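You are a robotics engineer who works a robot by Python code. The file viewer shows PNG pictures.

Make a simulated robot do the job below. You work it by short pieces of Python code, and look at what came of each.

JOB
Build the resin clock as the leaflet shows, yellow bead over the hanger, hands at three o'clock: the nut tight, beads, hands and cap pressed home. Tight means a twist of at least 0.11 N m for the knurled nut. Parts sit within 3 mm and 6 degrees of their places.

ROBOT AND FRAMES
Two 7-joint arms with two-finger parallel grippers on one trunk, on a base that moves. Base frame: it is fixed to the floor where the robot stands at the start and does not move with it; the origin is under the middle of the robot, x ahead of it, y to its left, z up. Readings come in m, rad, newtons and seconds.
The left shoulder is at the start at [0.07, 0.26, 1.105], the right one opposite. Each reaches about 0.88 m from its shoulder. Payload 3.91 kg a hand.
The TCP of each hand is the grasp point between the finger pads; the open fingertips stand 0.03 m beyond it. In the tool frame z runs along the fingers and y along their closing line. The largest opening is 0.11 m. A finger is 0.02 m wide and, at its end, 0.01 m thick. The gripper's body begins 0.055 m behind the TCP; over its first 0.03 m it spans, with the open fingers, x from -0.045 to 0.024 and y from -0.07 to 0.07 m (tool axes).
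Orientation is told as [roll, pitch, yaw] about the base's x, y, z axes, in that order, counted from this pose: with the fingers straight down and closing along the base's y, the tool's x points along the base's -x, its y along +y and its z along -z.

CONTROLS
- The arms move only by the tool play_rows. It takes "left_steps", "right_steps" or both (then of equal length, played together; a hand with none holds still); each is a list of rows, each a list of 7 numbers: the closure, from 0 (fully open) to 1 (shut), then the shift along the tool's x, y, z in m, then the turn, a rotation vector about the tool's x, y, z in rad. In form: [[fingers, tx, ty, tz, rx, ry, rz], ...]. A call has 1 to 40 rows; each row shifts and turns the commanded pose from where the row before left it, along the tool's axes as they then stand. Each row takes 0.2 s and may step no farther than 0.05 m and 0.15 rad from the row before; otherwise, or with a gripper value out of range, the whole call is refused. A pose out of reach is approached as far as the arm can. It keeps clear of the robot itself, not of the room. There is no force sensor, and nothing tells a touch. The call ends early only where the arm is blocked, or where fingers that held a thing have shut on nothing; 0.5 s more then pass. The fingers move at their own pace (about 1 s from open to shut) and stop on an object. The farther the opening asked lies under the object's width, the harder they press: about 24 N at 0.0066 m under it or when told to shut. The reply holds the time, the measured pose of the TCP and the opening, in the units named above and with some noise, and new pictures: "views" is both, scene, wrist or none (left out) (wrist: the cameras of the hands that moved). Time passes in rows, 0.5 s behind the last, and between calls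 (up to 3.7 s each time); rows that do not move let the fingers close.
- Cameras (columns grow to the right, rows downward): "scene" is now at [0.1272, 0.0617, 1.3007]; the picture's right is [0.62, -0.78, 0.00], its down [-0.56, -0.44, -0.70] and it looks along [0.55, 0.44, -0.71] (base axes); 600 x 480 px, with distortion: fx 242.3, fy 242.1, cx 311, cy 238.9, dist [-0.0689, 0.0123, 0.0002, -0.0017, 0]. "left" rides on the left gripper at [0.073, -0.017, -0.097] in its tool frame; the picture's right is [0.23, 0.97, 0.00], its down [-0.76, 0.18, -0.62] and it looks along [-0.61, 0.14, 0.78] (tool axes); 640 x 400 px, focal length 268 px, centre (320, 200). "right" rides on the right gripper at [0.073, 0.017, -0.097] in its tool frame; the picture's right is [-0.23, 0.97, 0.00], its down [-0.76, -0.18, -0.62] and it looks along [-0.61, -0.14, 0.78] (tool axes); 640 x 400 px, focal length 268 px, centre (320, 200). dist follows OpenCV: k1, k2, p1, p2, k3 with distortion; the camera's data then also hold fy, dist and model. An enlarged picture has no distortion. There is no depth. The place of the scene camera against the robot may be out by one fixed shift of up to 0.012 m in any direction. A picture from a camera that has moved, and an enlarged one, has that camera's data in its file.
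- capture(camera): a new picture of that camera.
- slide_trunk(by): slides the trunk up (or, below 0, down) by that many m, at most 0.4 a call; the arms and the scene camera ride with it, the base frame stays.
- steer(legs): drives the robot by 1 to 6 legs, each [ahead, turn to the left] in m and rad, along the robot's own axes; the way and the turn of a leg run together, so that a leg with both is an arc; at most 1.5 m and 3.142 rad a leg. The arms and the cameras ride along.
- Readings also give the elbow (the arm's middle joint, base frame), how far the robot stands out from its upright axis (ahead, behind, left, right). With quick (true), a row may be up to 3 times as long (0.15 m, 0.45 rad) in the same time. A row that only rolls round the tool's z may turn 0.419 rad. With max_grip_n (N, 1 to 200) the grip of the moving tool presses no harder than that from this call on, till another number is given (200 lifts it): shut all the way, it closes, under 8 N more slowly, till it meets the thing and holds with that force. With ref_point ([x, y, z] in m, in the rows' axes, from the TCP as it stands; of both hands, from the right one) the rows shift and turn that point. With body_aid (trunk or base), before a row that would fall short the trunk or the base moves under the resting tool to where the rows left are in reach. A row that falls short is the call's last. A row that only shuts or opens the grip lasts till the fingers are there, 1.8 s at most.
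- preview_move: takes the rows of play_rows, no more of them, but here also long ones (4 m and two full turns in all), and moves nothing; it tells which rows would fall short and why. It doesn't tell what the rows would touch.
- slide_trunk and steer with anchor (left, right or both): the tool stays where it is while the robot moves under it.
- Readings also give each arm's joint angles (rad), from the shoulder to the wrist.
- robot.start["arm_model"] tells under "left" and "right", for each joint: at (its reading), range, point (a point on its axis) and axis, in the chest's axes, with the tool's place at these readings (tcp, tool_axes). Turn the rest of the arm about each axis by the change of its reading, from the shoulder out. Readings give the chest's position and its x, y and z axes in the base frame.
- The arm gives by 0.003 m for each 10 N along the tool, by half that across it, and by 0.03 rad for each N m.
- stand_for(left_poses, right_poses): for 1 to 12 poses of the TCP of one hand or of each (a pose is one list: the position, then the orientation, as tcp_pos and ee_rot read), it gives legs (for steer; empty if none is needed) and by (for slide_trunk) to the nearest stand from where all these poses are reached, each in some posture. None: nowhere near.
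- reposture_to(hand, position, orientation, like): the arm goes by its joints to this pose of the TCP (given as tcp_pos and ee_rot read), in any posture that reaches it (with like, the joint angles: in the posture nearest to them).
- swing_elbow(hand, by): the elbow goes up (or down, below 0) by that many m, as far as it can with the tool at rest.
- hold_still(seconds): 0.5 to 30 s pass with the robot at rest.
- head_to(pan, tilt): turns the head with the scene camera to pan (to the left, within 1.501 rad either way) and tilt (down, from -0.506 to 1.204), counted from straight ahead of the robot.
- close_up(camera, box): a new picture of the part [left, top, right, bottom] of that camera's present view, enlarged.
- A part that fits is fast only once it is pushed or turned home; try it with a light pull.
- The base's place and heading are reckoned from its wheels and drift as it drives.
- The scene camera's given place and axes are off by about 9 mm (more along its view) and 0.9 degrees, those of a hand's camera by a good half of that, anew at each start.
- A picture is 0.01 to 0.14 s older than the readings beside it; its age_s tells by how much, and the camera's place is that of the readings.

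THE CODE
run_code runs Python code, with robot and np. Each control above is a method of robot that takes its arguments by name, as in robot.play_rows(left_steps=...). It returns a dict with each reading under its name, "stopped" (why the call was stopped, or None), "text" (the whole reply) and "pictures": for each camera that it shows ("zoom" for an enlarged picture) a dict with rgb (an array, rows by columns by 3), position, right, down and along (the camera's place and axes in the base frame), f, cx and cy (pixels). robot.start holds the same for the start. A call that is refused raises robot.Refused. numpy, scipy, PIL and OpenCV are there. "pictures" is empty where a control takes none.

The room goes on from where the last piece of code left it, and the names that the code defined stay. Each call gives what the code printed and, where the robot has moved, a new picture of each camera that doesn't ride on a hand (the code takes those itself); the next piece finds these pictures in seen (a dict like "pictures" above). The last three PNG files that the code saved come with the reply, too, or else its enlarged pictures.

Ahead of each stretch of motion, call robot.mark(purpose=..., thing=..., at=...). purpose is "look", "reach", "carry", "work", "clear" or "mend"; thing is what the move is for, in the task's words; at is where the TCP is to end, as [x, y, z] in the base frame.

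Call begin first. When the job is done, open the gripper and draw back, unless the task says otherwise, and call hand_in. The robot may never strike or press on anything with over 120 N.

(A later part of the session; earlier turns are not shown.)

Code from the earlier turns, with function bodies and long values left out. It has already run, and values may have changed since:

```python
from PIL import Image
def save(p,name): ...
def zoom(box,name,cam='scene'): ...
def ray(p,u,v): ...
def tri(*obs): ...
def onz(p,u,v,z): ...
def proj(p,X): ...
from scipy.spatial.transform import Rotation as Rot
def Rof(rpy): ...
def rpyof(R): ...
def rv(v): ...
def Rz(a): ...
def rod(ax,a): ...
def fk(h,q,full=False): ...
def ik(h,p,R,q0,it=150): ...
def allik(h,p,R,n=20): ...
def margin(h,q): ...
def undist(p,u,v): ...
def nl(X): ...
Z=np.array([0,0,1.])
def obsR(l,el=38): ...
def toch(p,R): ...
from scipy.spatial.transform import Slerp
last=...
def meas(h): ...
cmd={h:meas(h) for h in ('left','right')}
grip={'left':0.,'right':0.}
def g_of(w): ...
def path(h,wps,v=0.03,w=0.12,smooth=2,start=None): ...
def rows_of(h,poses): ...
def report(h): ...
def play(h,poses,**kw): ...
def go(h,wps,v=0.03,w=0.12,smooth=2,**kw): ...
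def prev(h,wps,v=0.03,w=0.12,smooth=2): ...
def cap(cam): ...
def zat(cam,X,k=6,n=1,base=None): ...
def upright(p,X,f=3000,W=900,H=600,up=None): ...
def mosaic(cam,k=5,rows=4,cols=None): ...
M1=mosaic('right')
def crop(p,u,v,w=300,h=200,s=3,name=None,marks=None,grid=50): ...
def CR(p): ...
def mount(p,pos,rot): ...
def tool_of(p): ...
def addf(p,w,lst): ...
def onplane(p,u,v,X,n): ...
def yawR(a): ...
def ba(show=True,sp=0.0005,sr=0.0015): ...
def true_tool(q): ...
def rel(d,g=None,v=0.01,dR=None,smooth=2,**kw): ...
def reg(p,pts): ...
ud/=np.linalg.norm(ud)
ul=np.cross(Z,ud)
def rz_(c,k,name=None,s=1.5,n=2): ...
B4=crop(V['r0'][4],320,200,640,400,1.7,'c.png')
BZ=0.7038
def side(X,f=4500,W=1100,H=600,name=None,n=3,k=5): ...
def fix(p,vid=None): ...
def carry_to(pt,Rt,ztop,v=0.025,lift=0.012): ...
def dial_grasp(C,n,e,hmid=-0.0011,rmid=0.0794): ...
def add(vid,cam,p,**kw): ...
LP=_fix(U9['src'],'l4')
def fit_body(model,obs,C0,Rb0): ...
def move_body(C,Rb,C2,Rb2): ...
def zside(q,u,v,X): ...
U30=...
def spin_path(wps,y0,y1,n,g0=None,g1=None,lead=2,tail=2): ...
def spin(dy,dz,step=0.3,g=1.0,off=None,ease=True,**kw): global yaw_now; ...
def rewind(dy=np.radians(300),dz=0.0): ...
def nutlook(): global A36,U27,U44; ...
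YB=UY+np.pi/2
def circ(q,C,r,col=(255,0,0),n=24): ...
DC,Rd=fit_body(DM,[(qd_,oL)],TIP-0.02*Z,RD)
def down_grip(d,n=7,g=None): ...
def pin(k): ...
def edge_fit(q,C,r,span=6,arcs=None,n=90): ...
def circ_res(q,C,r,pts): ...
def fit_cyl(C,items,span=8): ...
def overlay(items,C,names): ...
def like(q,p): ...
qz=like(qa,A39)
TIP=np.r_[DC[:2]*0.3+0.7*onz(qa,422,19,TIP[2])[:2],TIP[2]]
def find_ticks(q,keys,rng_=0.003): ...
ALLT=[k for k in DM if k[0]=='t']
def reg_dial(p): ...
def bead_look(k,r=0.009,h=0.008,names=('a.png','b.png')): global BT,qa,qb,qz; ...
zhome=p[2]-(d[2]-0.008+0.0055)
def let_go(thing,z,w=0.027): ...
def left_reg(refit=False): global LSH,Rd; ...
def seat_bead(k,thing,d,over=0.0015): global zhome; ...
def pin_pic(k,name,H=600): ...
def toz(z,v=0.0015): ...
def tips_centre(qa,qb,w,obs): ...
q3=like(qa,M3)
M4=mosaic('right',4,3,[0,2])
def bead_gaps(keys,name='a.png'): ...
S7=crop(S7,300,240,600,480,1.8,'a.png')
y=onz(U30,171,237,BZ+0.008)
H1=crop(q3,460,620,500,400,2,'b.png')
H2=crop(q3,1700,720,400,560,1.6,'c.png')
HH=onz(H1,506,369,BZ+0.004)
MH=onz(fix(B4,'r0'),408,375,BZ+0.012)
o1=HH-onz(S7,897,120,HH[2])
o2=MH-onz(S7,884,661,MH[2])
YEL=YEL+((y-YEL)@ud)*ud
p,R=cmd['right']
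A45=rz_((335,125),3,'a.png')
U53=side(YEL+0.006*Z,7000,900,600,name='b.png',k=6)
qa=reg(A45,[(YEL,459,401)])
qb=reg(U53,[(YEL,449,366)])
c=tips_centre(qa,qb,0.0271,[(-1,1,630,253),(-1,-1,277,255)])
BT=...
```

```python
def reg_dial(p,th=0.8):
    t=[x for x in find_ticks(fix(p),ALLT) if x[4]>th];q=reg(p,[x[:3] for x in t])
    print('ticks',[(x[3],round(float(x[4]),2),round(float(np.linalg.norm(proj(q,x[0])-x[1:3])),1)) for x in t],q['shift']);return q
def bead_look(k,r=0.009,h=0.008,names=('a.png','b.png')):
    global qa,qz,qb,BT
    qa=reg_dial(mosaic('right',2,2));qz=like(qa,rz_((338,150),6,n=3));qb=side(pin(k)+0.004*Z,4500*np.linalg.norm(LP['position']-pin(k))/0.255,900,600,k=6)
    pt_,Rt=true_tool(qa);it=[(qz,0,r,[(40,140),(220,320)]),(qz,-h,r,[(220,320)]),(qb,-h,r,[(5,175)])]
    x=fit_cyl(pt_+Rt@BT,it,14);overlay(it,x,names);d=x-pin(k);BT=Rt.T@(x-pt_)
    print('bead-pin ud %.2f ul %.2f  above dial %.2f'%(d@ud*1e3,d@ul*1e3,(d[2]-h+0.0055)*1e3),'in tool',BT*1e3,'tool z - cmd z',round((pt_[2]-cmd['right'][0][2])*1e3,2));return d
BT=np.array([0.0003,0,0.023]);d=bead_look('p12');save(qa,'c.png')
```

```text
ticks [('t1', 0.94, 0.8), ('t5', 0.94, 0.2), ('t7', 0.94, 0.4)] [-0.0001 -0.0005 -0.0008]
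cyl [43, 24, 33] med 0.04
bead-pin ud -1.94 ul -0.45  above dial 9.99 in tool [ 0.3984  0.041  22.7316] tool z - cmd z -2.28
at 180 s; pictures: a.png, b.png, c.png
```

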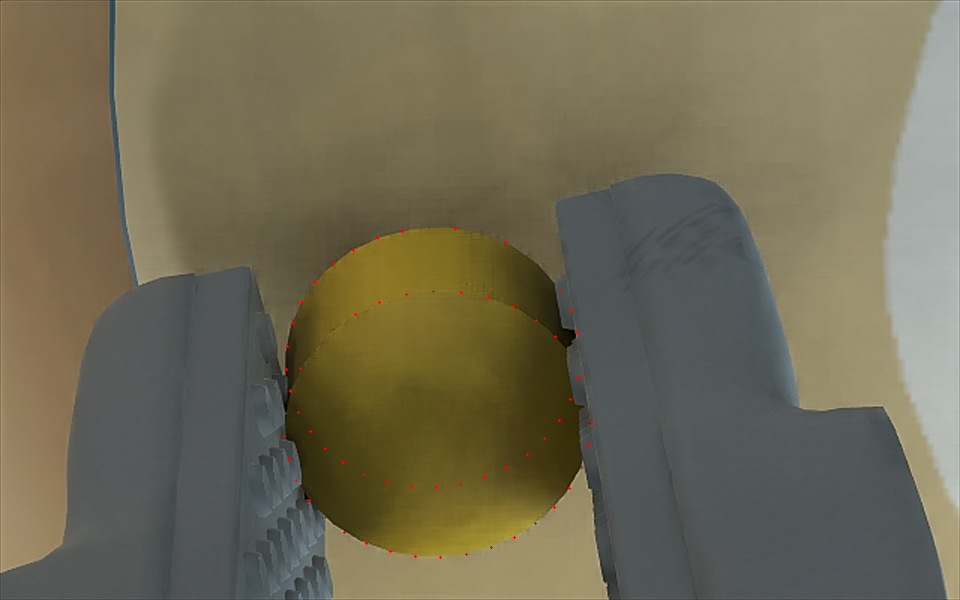

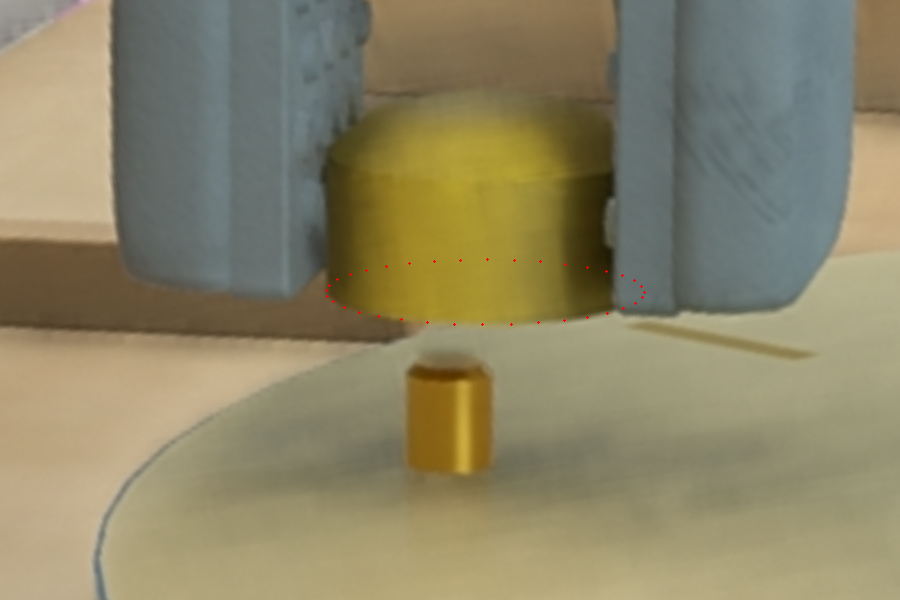

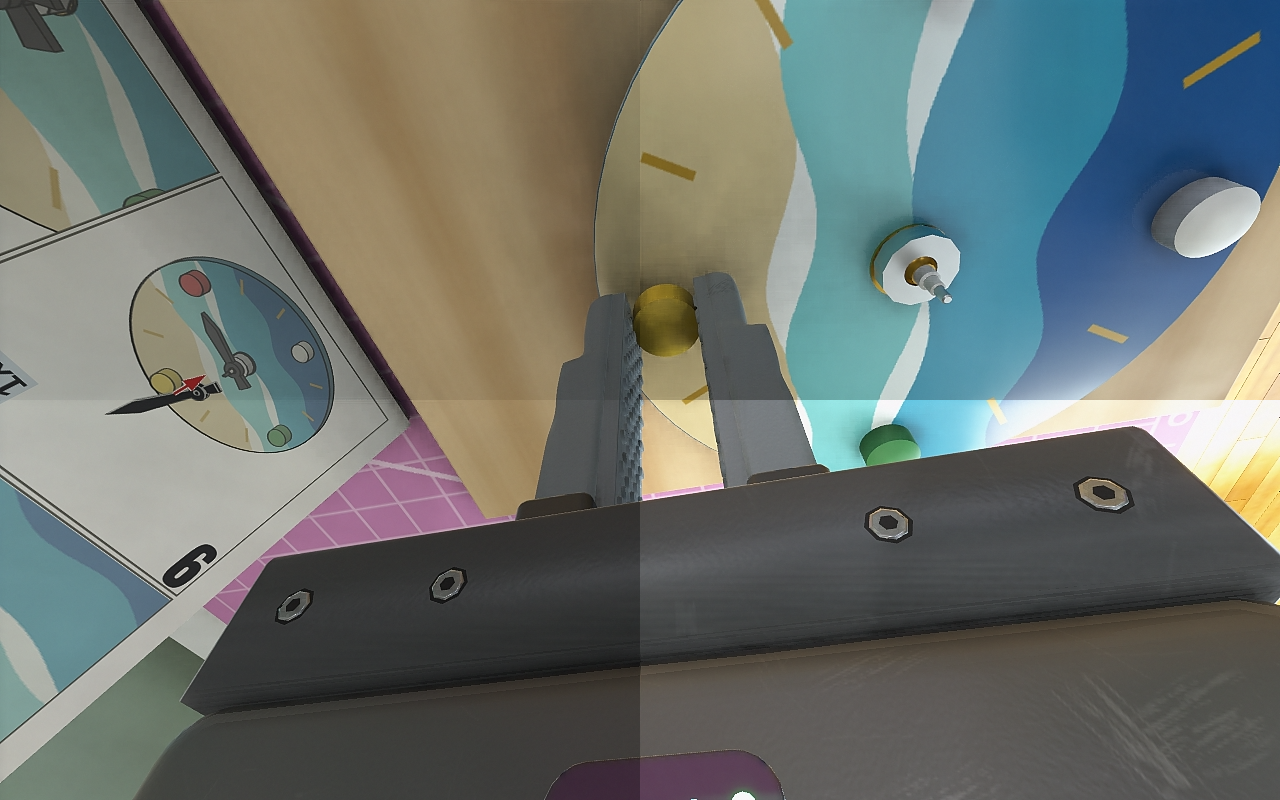

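```python
d=seat_bead('p12','yellow bead',d,0.0025)
bead_gaps(['p9','p6','p3','p12'],'a.png');U27=side(TIP-0.025*Z,1900,1200,450,name='c.png',k=3.4)
```

```text
right t 181.4 pos [0.6295 0.5865 0.7691] err mm [-1.8 -0.7 -1.2] rot [-0.002, 0.0, 1.919] rerr [ 0.001 -0.002  0.003] w 0.0168 q [1.333, -0.028, -1.995, 1.103, -1.094, -0.033, 1.225] chest [0.1182, 0.4159, 1.2458]  
ticks [('t1', 0.95, 0.3), ('t7', 0.95, 0.1)] [-0.0006 -0.0009  0.0003]
cyl [45, 24, 31] med 0.041
bead-pin ud 0.64 ul -1.27  above dial 6.16 in tool [ 0.4468  0.0518 22.6695] tool z - cmd z -1.99
not centred
['t4', 't7', 't8', 't10', 't11'] [-0.15  0.1  -1.06 -0.02 -0.4 ] 0.11
at 181 s; pictures: scene, b.png, a.png, c.png
```

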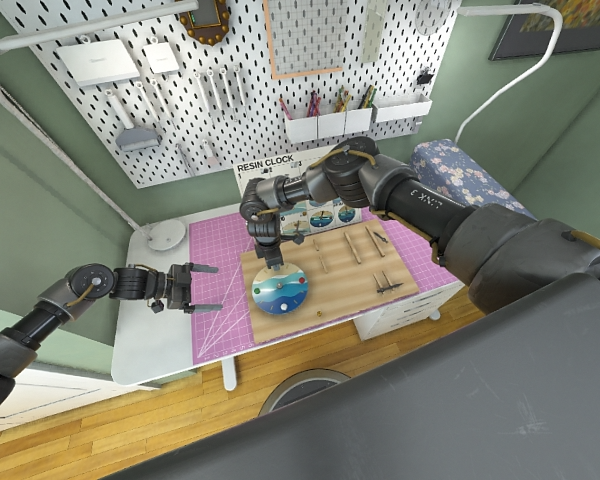

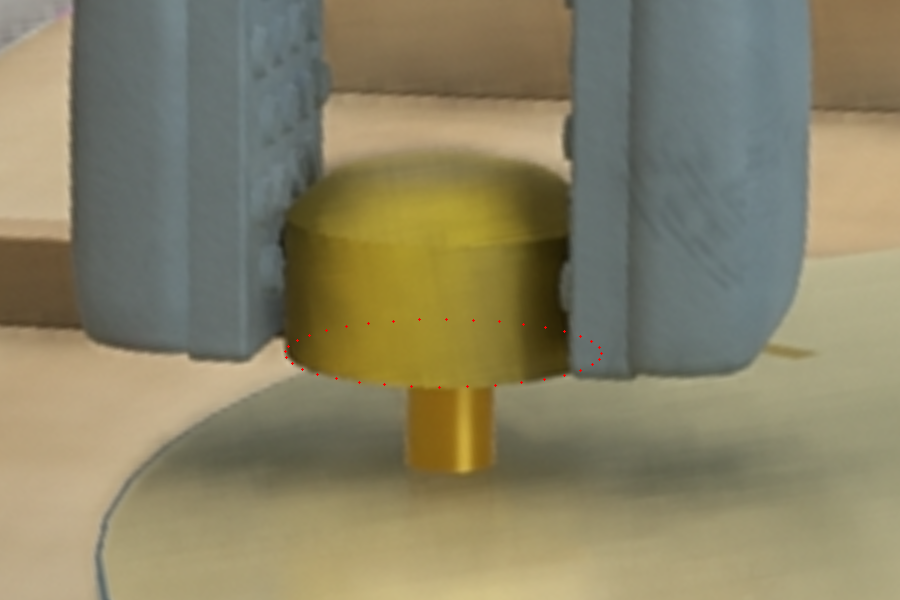

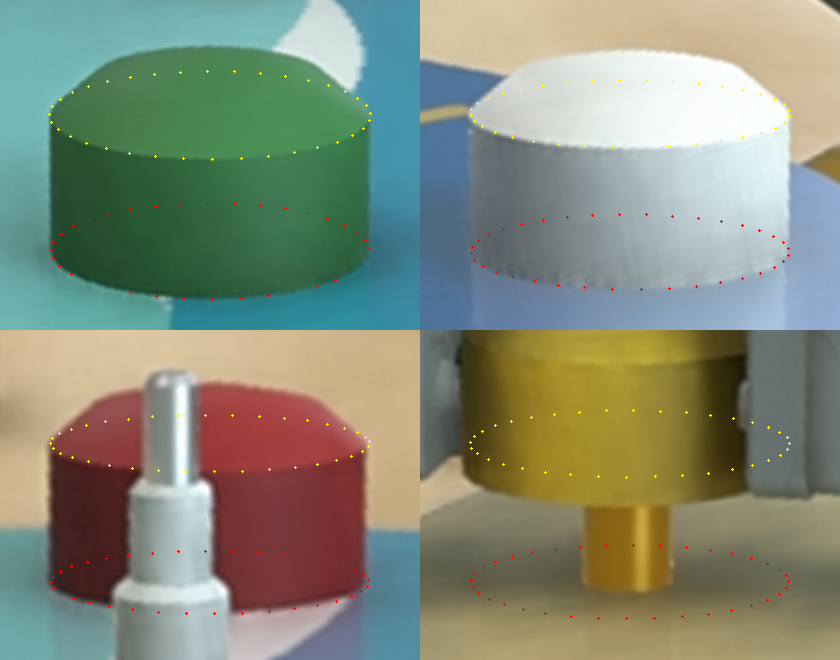

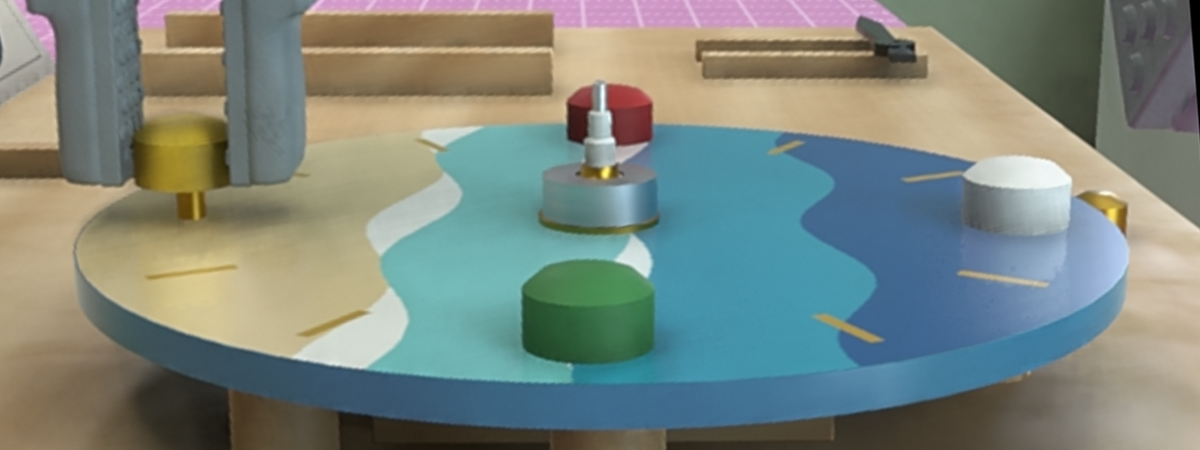

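```python
d=seat_bead('p12','yellow bead',d,0.0025)
bead_gaps(['p9','p6','p3','p12'],'a.png');U27=side(TIP-0.025*Z,1900,1200,450,name='c.png',k=3.4)
```

```text
right t 182.0 pos [0.6302 0.5883 0.7693] err mm [-0.3  0.4 -0.7] rot [-0.002, 0.0, 1.919] rerr [ 0.001 -0.002  0.003] w 0.0168 q [1.333, -0.031, -1.995, 1.1, -1.094, -0.033, 1.227] chest [0.1181, 0.4159, 1.2458]  
ticks [('t1', 0.94, 0.0), ('t7', 0.93, 0.1)] [ 0.0006 -0.0009 -0.0013]
cyl [44, 24, 31] med 0.053
bead-pin ud 0.04 ul 0.55  above dial 5.76 in tool [ 0.5503  0.0721 22.4521] tool z - cmd z -2.24
right t 183.5 pos [0.6298 0.5893 0.7626] err mm [-0.8  1.8  0.9] rot [-0.003, 0.001, 1.919] rerr [ 0.    -0.003  0.003] w 0.0168 q [1.319, -0.04, -2.002, 1.073, -1.086, -0.031, 1.211] chest [0.1179, 0.4155, 1.2458]  
ticks [('t1', 0.96, 1.9), ('t7', 0.88, 1.5)] [-0.0003 -0.0007 -0.0025]
cyl [46, 24, 10] med 0.054
bead-pin ud -0.18 ul 0.98  above dial -2.33 in tool [ 0.6179  0.0502 22.266 ] tool z - cmd z -2.26
['t8', 't10'] [ 1.99  0.31 -4.37 11.28 36.09] 0.1
at 183 s; pictures: scene, b.png, a.png, c.png
```

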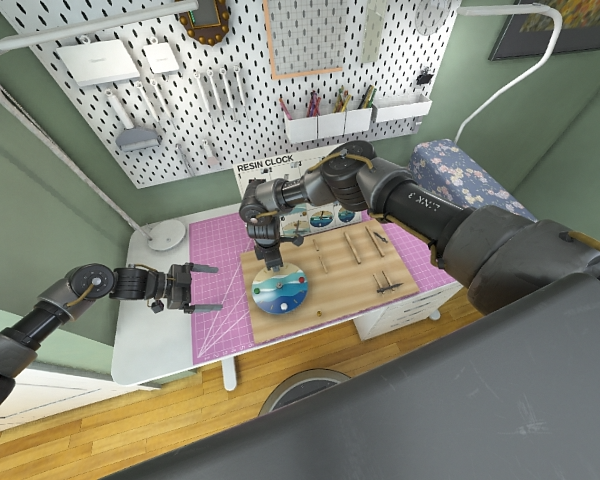

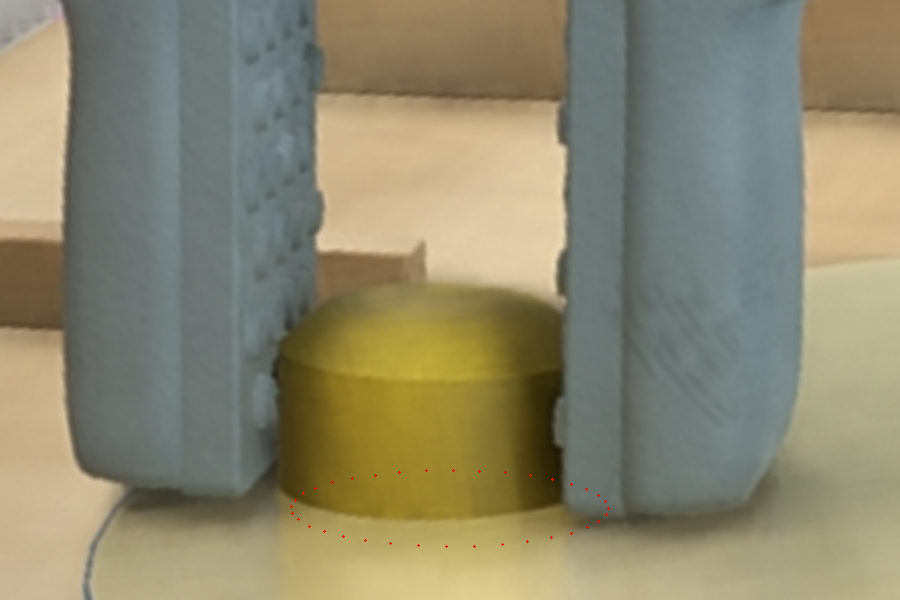

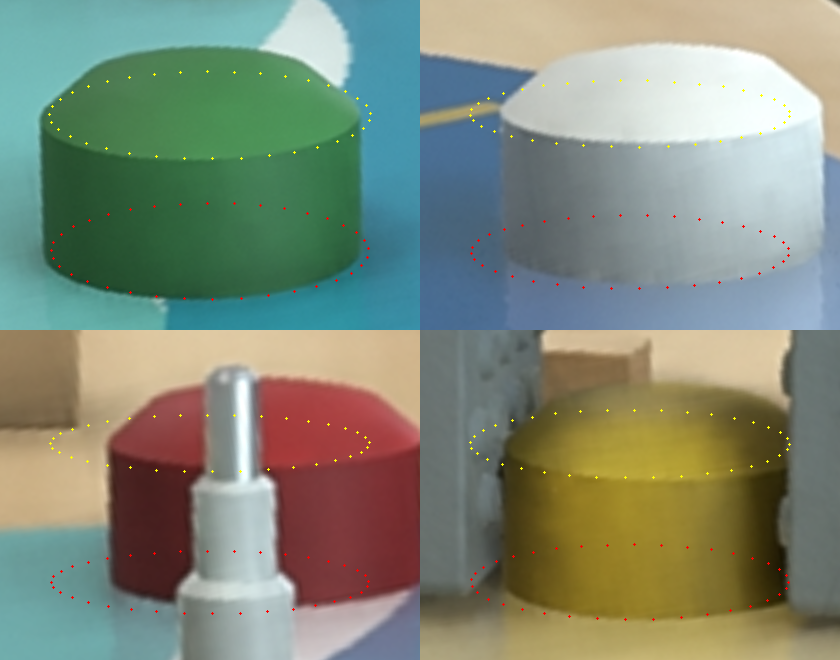

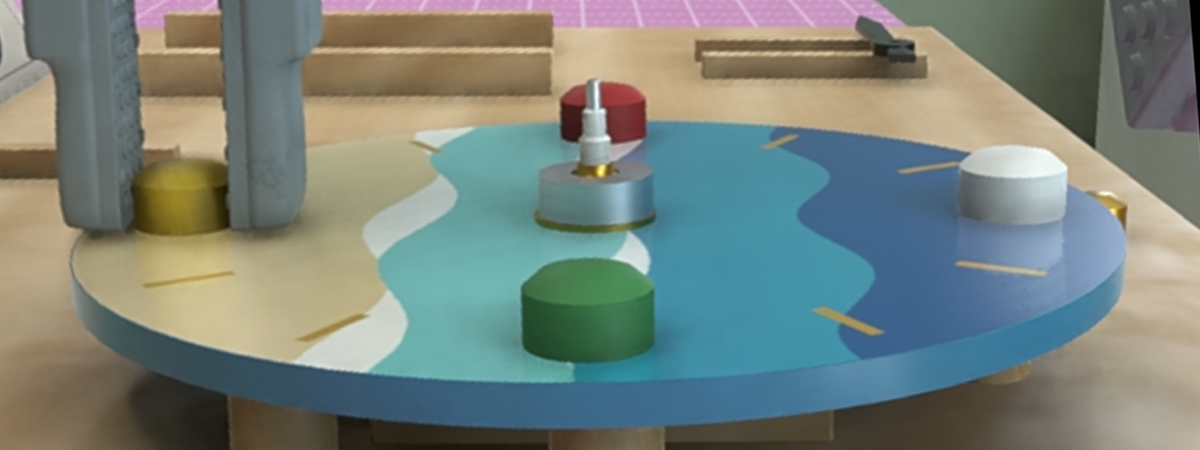

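```python
toz(zhome-0.005);side(TIP-0.025*Z,1900,1200,450,name='a.png',k=3.4);u1=pin_pic('p12',None)
toz(zhome+0.0025,0.003);side(TIP-0.025*Z,1900,1200,450,name='b.png',k=3.4);u2=pin_pic('p12',None)
Image.fromarray(np.vstack([u1['rgb'][150:],u2['rgb'][150:]])).save('c.png')
```

```text
right t 184.2 pos [0.6297 0.5875 0.7615] err mm [-0.9 -0.   2.3] rot [-0.003, 0.0, 1.919] rerr [ 0.001 -0.003  0.003] w 0.0168 q [1.318, -0.04, -2.002, 1.072, -1.082, -0.033, 1.21] chest [0.1179, 0.4153, 1.2453]  
right t 185.1 pos [0.6283 0.5882 0.7645] err mm [-2.3  0.7 -2.2] rot [-0.007, 0.0, 1.918] rerr [ 0.002 -0.007  0.002] w 0.0168 q [1.323, -0.031, -1.995, 1.093, -1.089, -0.042, 1.22] chest [0.1182, 0.4155, 1.2446]
at 185 s; pictures: scene, a.png, b.png, c.png
```

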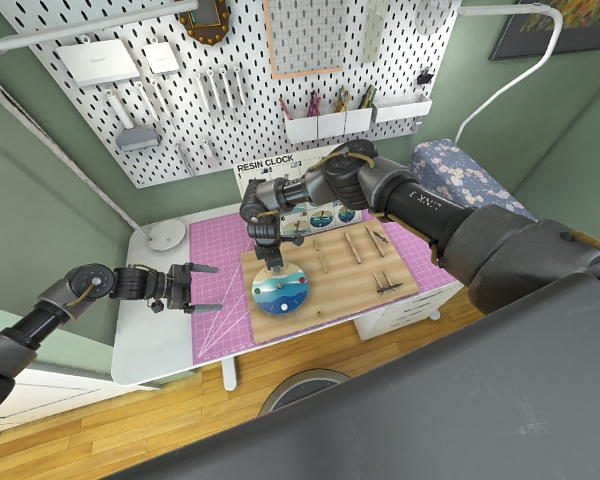

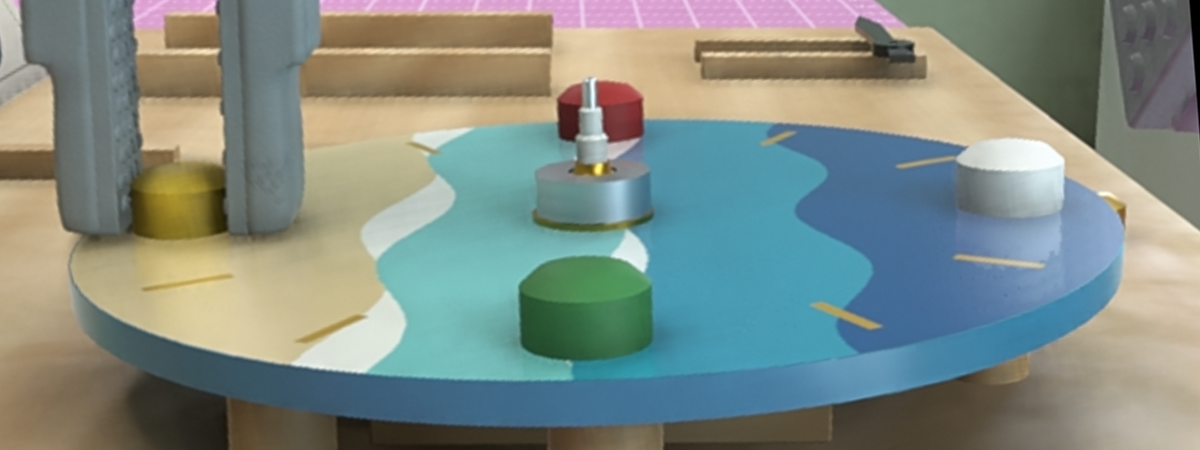

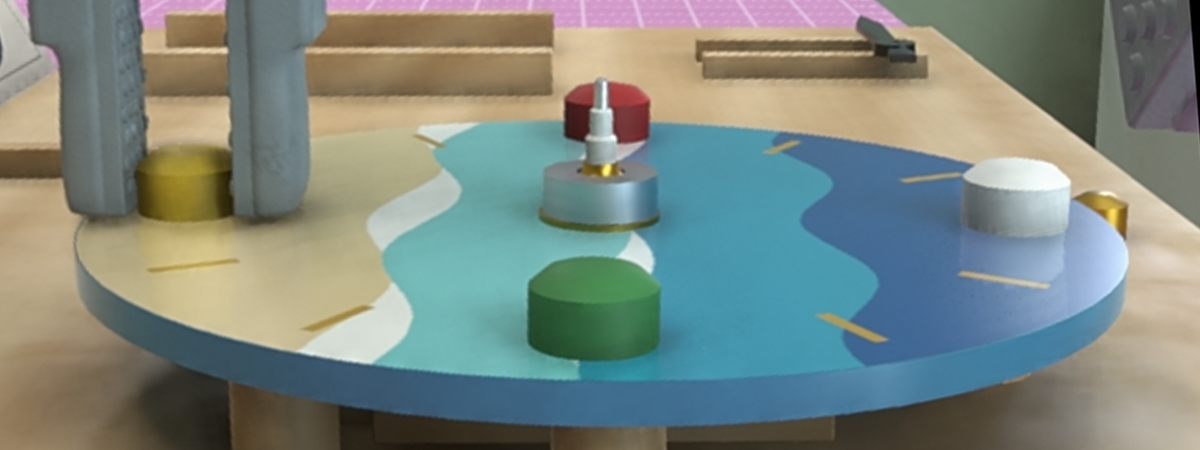

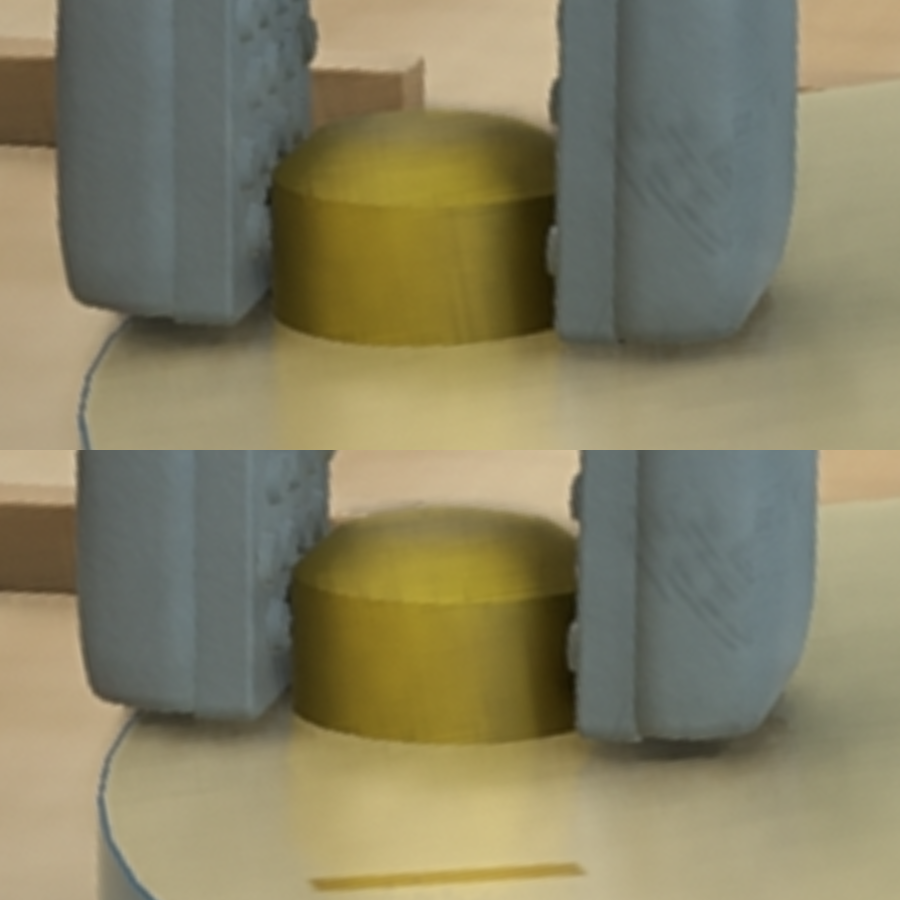

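```python
q4=reg(M4,[]);H3=crop(q4,370,660,500,400,2,'a.png')
H4=crop(fix(M1,'r1'),400,980,640,480,1.6,'b.png')
for nm,u,v,z in[('tip',224,686,3),('wl',242,560,3),('wr',362,635,3),('tl',583,181,3),('tr',697,267,3),('tlb',604,165,0),('trb',717,253,0),('hubL',402,328,4),('hubR',609,406,4),('holeL',464,352,4),('holeR',548,385,4)]:
    X=onz(H1,u,v,BZ+z*1e-3)-HH;print(nm,(X*1e3).round(1),round(np.linalg.norm(X[:2])*1e3,1),round(np.degrees(np.arctan2(X[1],X[0])),1))
print('rail',[(onz(H1,u,v,BZ)-HH)@ul for u,v in[(1000,625),(360,760)]])
```

```text
tip [34.6 34.5 -1. ] 48.9 44.9
wl [27.8 21.  -1. ] 34.8 37.2
wr [21.1 27.7 -1. ] 34.8 52.7
tl [ -9.9 -15.6  -1. ] 18.5 -122.2
tr [-15.9  -9.7  -1. ] 18.7 -148.7
tlb [ -9.7 -15.5  -4. ] 18.3 -121.9
trb [-15.8  -9.4  -4. ] 18.3 -149.3
hubL [ 6.4 -2.6  0. ] 6.9 -22.3
hubR [-6.6  2.4  0. ] 7.0 160.4
holeL [ 2.6 -1.1  0. ] 2.8 -23.1
holeR [-2.7  1.   0. ] 2.9 158.7
rail [np.float64(0.03145028550115942), np.float64(0.03173055840872774)]
at 185 s; pictures: a.png, b.png
```

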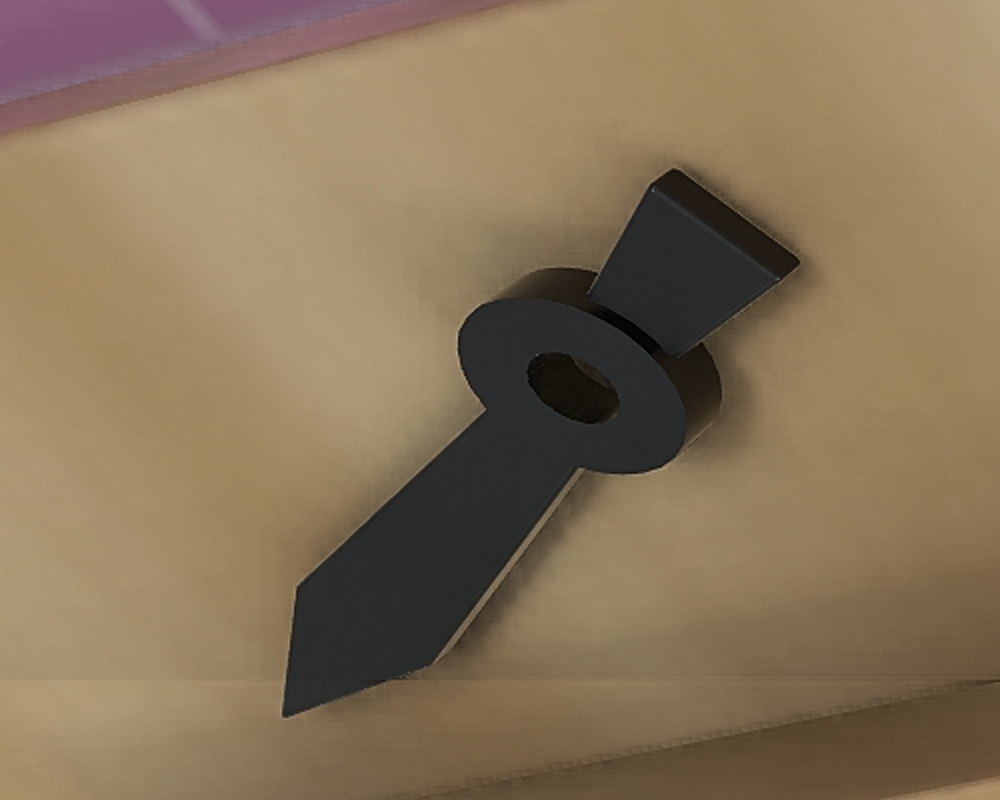

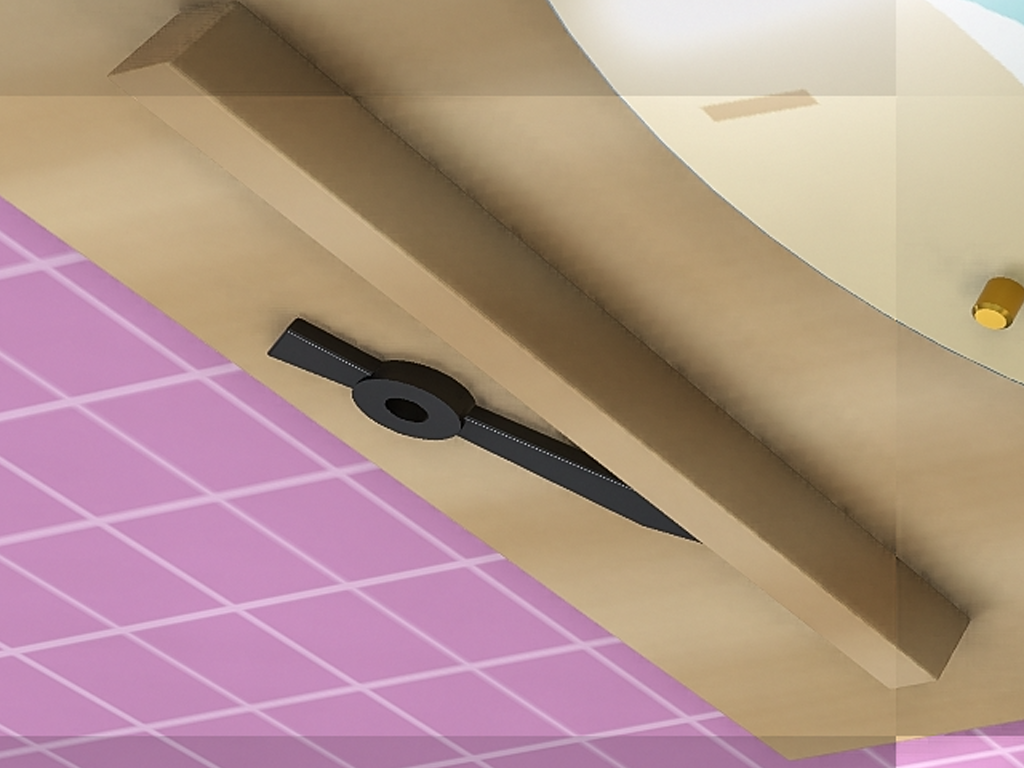

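```python
print(tri((H1,506,369),(H4,406,409)),HH)
let_go('yellow bead',zhome+0.0008)
YH=np.radians(224.9)
robot.mark(purpose='reach',thing='hour hand',at=[HH[0],HH[1],BZ+0.031])
wp=carry_to(np.r_[HH[:2]+0.001*ud[:2],BZ+0.052],yawR(YH),0.79,0.035);wp[2]=(wp[2][0],wp[2][1],g_of(0.021),wp[2][3])
prev('right',wp)
go('right',wp,w=0.14,smooth=3)
left_reg(True);bead_gaps(['p9','p6','p3','p12'],'c.png')
A46=rz_((330,90),2.2,'a.png',1.7);U54=side(HH+0.012*Z,8000,900,600,name='b.png',k=6)
```

```text
(array([0.772 , 0.2093, 0.7085]), [0.0001, 0.0001]) [0.7725 0.2097 0.7078]
right t 186.2 pos [0.6291 0.5879 0.7633] err mm [-1.5  0.4 -1.7] rot [-0.002, -0.001, 1.917] rerr [ 0.002 -0.002  0.001] w 0.0267 q [1.321, -0.037, -1.995, 1.079, -1.091, -0.031, 1.211] chest [0.1179, 0.4155, 1.2447]  
every row is in reach
Traceback (most recent call last):
  File "code99", line 7, in <module>
    go('right',wp,w=0.14,smooth=3)
    ~~^^^^^^^^^^^^^^^^^^^^^^^^^^^^
  File "code18", line 37, in go
    def go(h,wps,v=0.03,w=0.12,smooth=2,**kw): return play(h,path(h,wps,v,w,smooth),**kw)
                                                      ~~~~^^^^^^^^^^^^^^^^^^^^^^^^^^^^^^^
  File "code18", line 33, in play
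    r=robot.play_rows(**{h+'_steps':rows},**kw);last.update(r)
Refused: row 8 steps farther than a row can; nothing moved
at 186 s; pictures: scene
```

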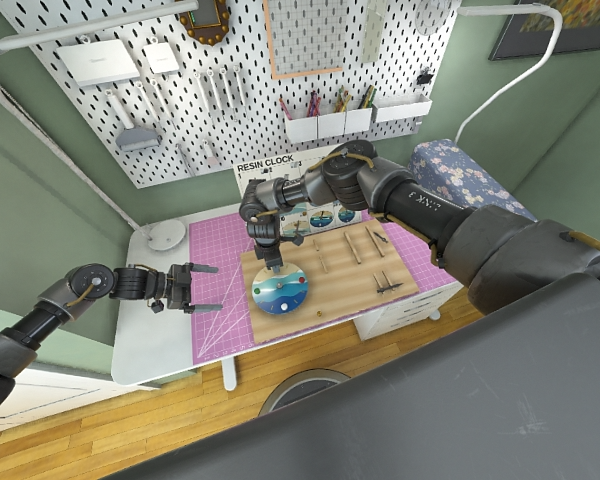

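```python
def path(h,wps,v=0.03,w=0.12,smooth=2,start=None):
    p,R=start if start else cmd[h];g=grip[h];s=0.
    P=[np.r_[p,0,g]];keys=[R];ks=[0.]
    for i,wp in enumerate(wps):
        p1=np.array(wp[0],float);R1=R if wp[1] is None else wp[1];g1=g if wp[2] is None else wp[2];vv=wp[3] if len(wp)>3 else v
        a=np.linalg.norm(Rot.from_matrix(R.T@R1).as_rotvec())+1e-6
        n=max(1,int(np.ceil(max(np.linalg.norm(p1-p)/vv,a/w)-1e-4)))
        for k in range(1,n+1): P.append(np.r_[p+(p1-p)*k/n,s+a*k/n,g+(g1-g)*k/n])
        s+=a;keys.append(R1);ks.append(s);p,R,g=p1,R1,g1
    P=np.array(P)
    if smooth>1:
        Q=np.vstack([[P[0]]*(smooth-1),P,[P[-1]]*(smooth-1)])
        P=np.array([Q[i:i+smooth].mean(0) for i in range(len(Q)-smooth+1)])
    sl=Slerp(ks,Rot.from_matrix(np.array(keys)))
    return [(x[:3],sl(np.clip(x[3],0,ks[-1])).as_matrix(),float(np.clip(x[4],0,1))) for x in P[1:]]
def carry_to(pt,Rt,ztop,v=0.025,lift=0.012,g=None):
    p,R=cmd['right'];pt=np.array(pt,float);d=pt-p;d[2]=0;L=np.linalg.norm(d);u=d/L
    sl=Slerp([0,1],Rot.from_matrix([R,Rt]))
    a=p+u*min(0.02,L/4);a[2]=ztop;b=pt-u*min(0.01,L/4);b[2]=ztop
    return [(p+lift*Z,None,None,lift/2),(a,sl(0.06).as_matrix(),None,v),(b,Rt,g,v),(pt,None,None,0.015)]
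go('right',carry_to(np.r_[HH[:2]+0.001*ud[:2],BZ+0.052],yawR(YH),0.79,0.035,g=g_of(0.021)),w=0.14,smooth=3)
left_reg(True);bead_gaps(['p9','p6','p3','p12'],'c.png')
A46=rz_((330,90),2.2,'a.png',1.7);U54=side(HH+0.012*Z,8000,900,600,name='b.png',k=6)
```

```text
right t 191.0 pos [0.7709 0.21   0.7544] err mm [-2.6 -0.1 -1.4] rot [-0.004, 0.0, -2.362] rerr [ 0.003  0.003 -0.004] w 0.0205 q [1.401, 0.752, -2.203, 1.29, -0.817, 0.072, -1.347] chest [0.118, 0.4152, 1.2448]  
left 6 [-0.2 -0.1 11.1] 0.11
left 6 [ 0.01  0.01 -0.1 ] 0.14
['t1', 't4', 't7', 't8', 't10', 't11'] [ 0.04  0.   -0.83 -0.53  1.21] 0.15
at 191 s; pictures: scene, c.png, a.png, b.png
```

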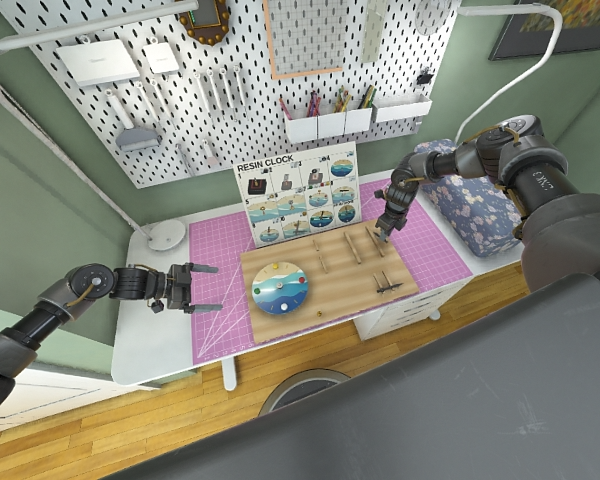

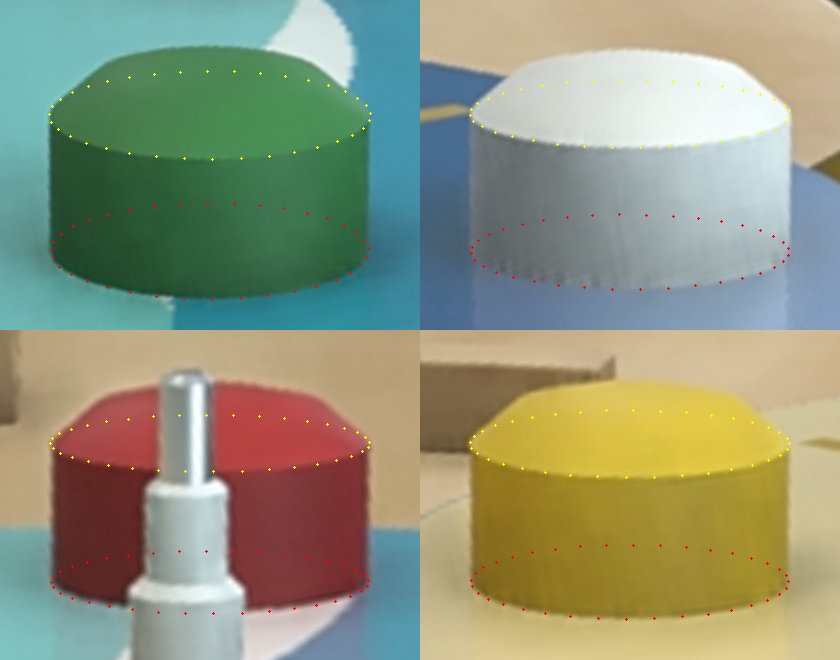

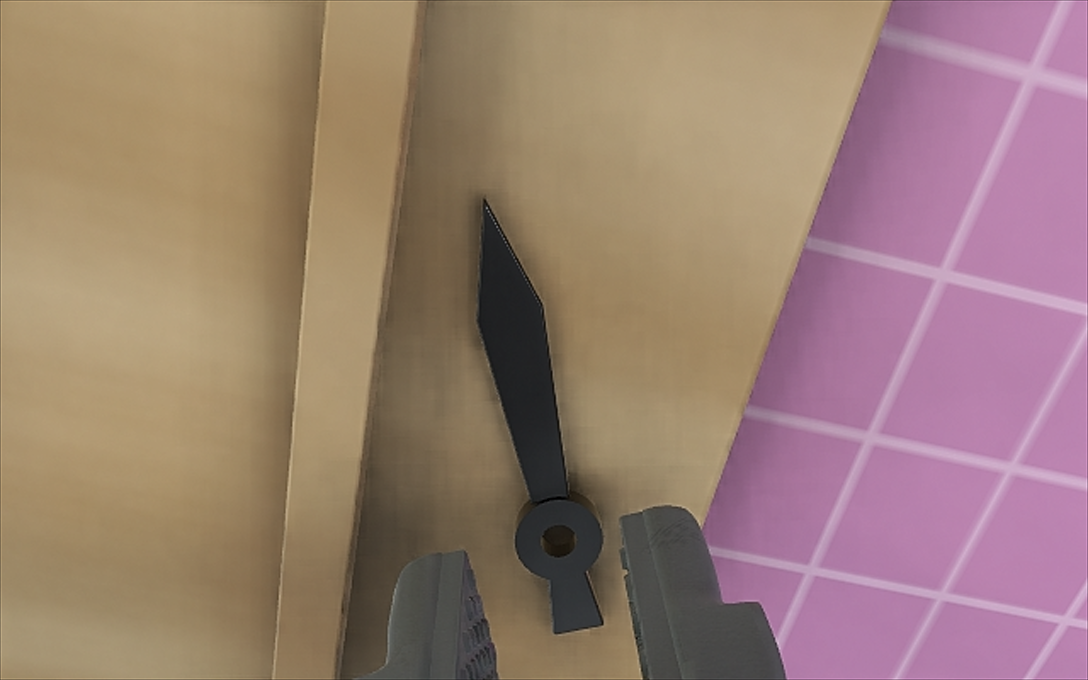

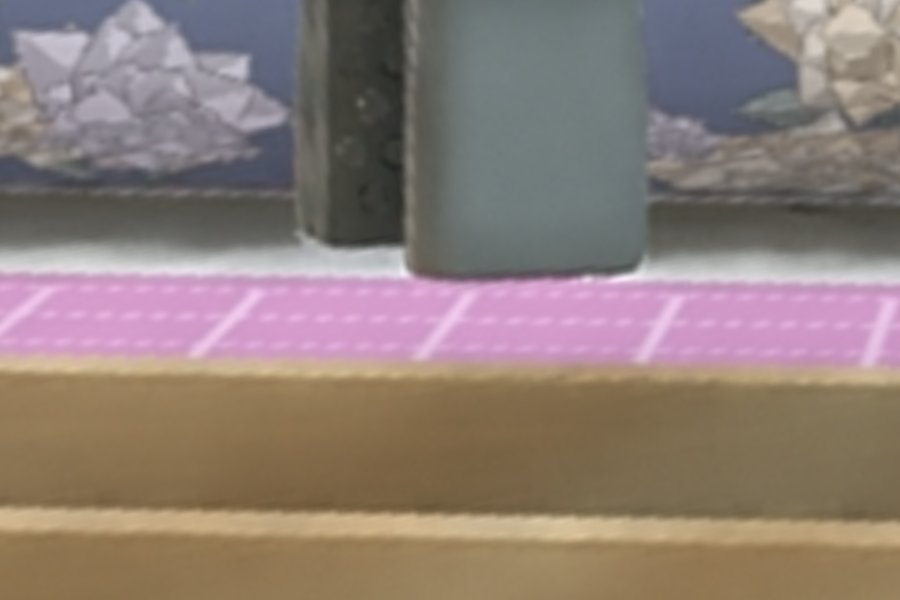

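```python
qa=fix(A46);pt_,Rt=true_tool(qa);print('model tips z',pt_[2]-0.03)
X=pt_+Rt@[0.00975,0.011,0.03];zf=zside(U54,331,247,X)[2];zr=onplane(U54,331,358,HH+0.0315*ul,ul)[2];print('side',zf,'rail top',zr)
# rail 2, seen whole by the side camera
b=onz(U53,600,414,BZ);print('rail height',zside(U53,600,257,b)[2]-BZ)
hp={nm:onz(H1,u,v,BZ+0.003) for nm,u,v in[('tip',224,686),('wl',242,560),('wr',362,635),('tl',583,181),('tr',697,267)]}
q=reg(A46,[(HH,559,541),(hp['tip'],485,205),(hp['wl'],543,305),(hp['wr'],478,322),(hp['tl'],603,625),(hp['tr'],554,634)]);print('by size',true_tool(q)[0][2]-0.03,q['shift'])
```

```text
model tips z 0.7232311063946937
side 0.7238689971472043 rail top 0.7184570016125019
rail height 0.013741982863755609
by size 0.7236753297153361 [-0.001   0.0004  0.0004]
at 191 s; pictures: none, as the robot has not moved
```

```python
pt_,Rt=true_tool(q);c=pt_+Rt@[0,0,0.03];print((c-HH)*1e3)
down_grip(np.r_[HH[:2]-c[:2],-0.0189])
A47=rz_((330,90),2.2,'c.png',1.7)
DY=np.arctan2(Rd[1,1],Rd[0,1]);print(np.degrees(DY))
if last['right_width']>0.011 and not last['stopped']:
    robot.mark(purpose='carry',thing='hour hand',at=[TIP[0],TIP[1],0.772])
    go('right',carry_to(TIP+Z*0.037+0.001*ud,yawR(DY+np.pi/2),0.80,0.03,lift=0.02),w=0.14,smooth=3,max_grip_n=200)
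    left_reg();A48=rz_((330,90),2.2,'a.png',1.7);U55=side(TIP-0.004*Z,5500,900,700,name='b.png',k=6)
```

```text
[-1.1742  0.6549 15.8755]
right t 193.3 pos [0.7726 0.2102 0.7356] err mm [-2.   0.8 -1.3] rot [-0.003, 0.0, -2.362] rerr [ 0.002  0.002 -0.004] w 0.014 q [1.356, 0.728, -2.203, 1.229, -0.784, 0.084, -1.363] chest [0.1179, 0.4153, 1.2448]  
17.883421320309
right t 198.0 pos [0.5607 0.5657 0.7899] err mm [-2.   0.9 -2.7] rot [0.0, -0.005, 1.882] rerr [ 0.005  0.002 -0.001] w 0.0127 q [1.328, 0.049, -1.901, 1.47, -1.201, -0.208, 1.508] chest [0.1179, 0.4154, 1.2445]  
left 6 [-0.03  0.15  0.  ] 0.13
left 6 [0.   0.01 0.  ] 0.14
at 198 s; pictures: scene, c.png, a.png, b.png
```

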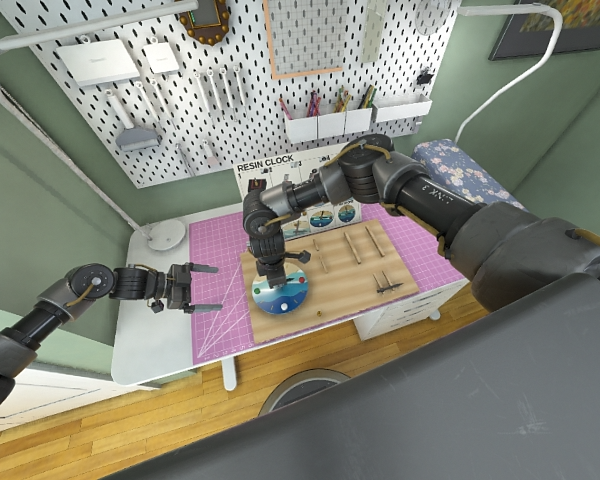

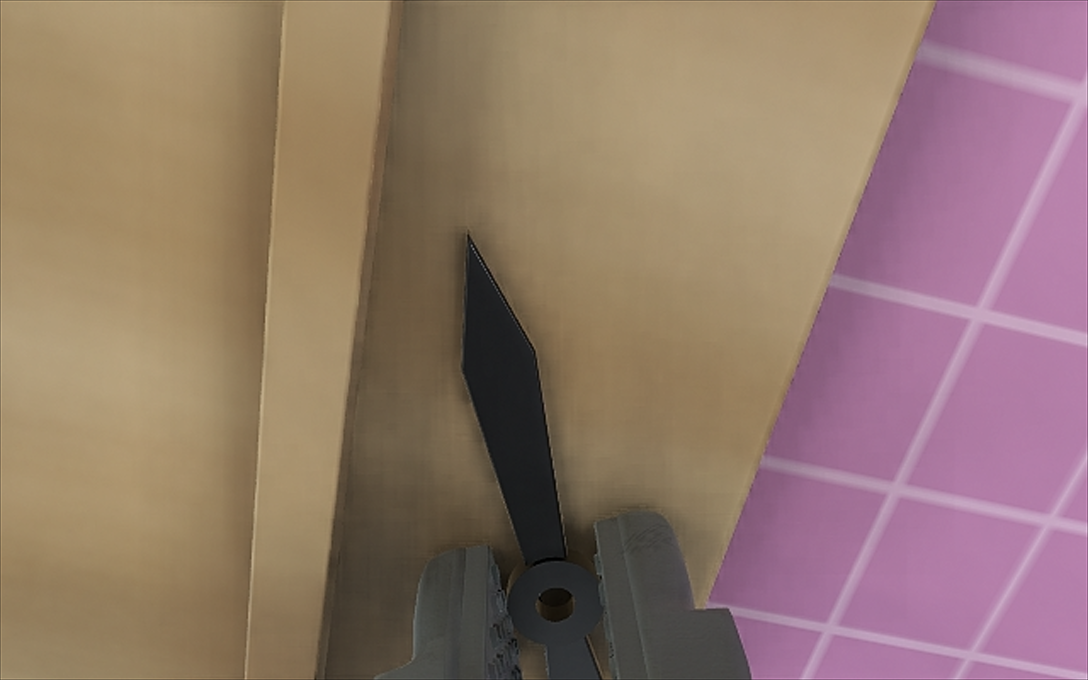

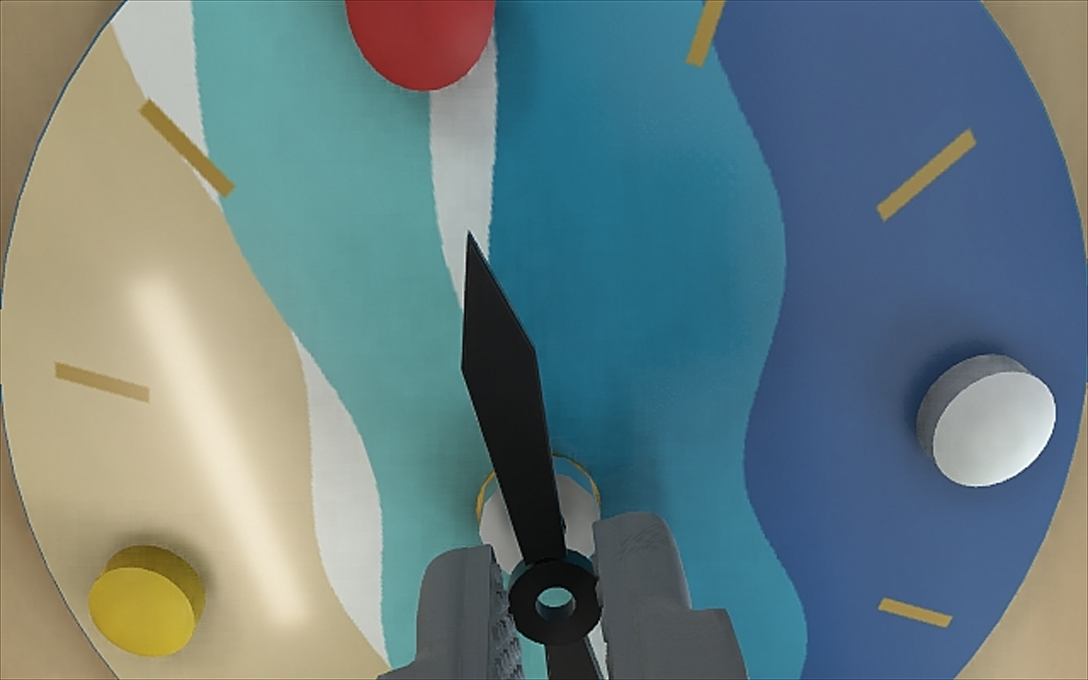

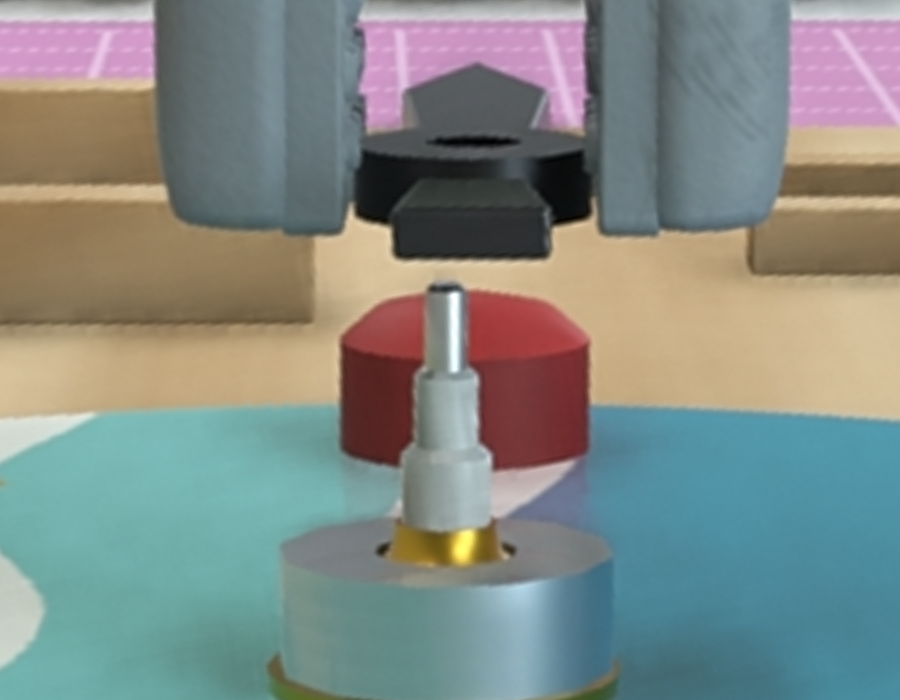

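```python
qa=reg_dial(A48);qb=U55
t=zside(qb,446,286,TIP);print(t-TIP);TIP=t
x,e=tri((qa,555,604),(qb,474,141));xt,e2=tri((qa,469,238),(qb,478,63));d=x-TIP;print(e,e2,d@ud*1e3,d@ul*1e3,x[2],xt[2],np.degrees(np.arctan2(*(xt-x)[1::-1])-DY))
pt_,Rt=true_tool(qa);HT=Rt.T@(x-pt_);print(HT)
dyaw=(DY-np.pi/2)-np.arctan2(*(xt-x)[1::-1])
p,R=cmd['right'];p=p-np.r_[d[:2],0]*0.8
go('right',[(p-0.003*Z,Rz(dyaw)@R,None),(p-(x[2]-0.7548)*Z,None,None)],v=0.003)
A49=rz_((338,150),6,'a.png');U56=side(TIP-0.006*Z,6500,900,700,name='b.png',k=6)
```

```text
ticks [('t1', 0.94, 0.5), ('t2', 0.86, 1.6), ('t5', 0.97, 1.1), ('t7', 0.95, 0.7)] [ 0.0009 -0.0002  0.0006]
[ 0.0002  0.0001 -0.0002]
[0.0, 0.0] [0.0, 0.0] -1.6194759147060498 0.11402535990793908 0.7639569123362404 0.7621844320608424 -89.67597932348274
[ 0.0004 -0.      0.0258]
right t 199.3 pos [0.5618 0.5666 0.7825] err mm [-2.1  1.5 -0.9] rot [0.002, -0.005, 1.882] rerr [0.004 0.003 0.005] w 0.0127 q [1.312, 0.045, -1.908, 1.442, -1.187, -0.211, 1.485] chest [0.1179, 0.4155, 1.2444]
at 199 s; pictures: scene, a.png, b.png
```

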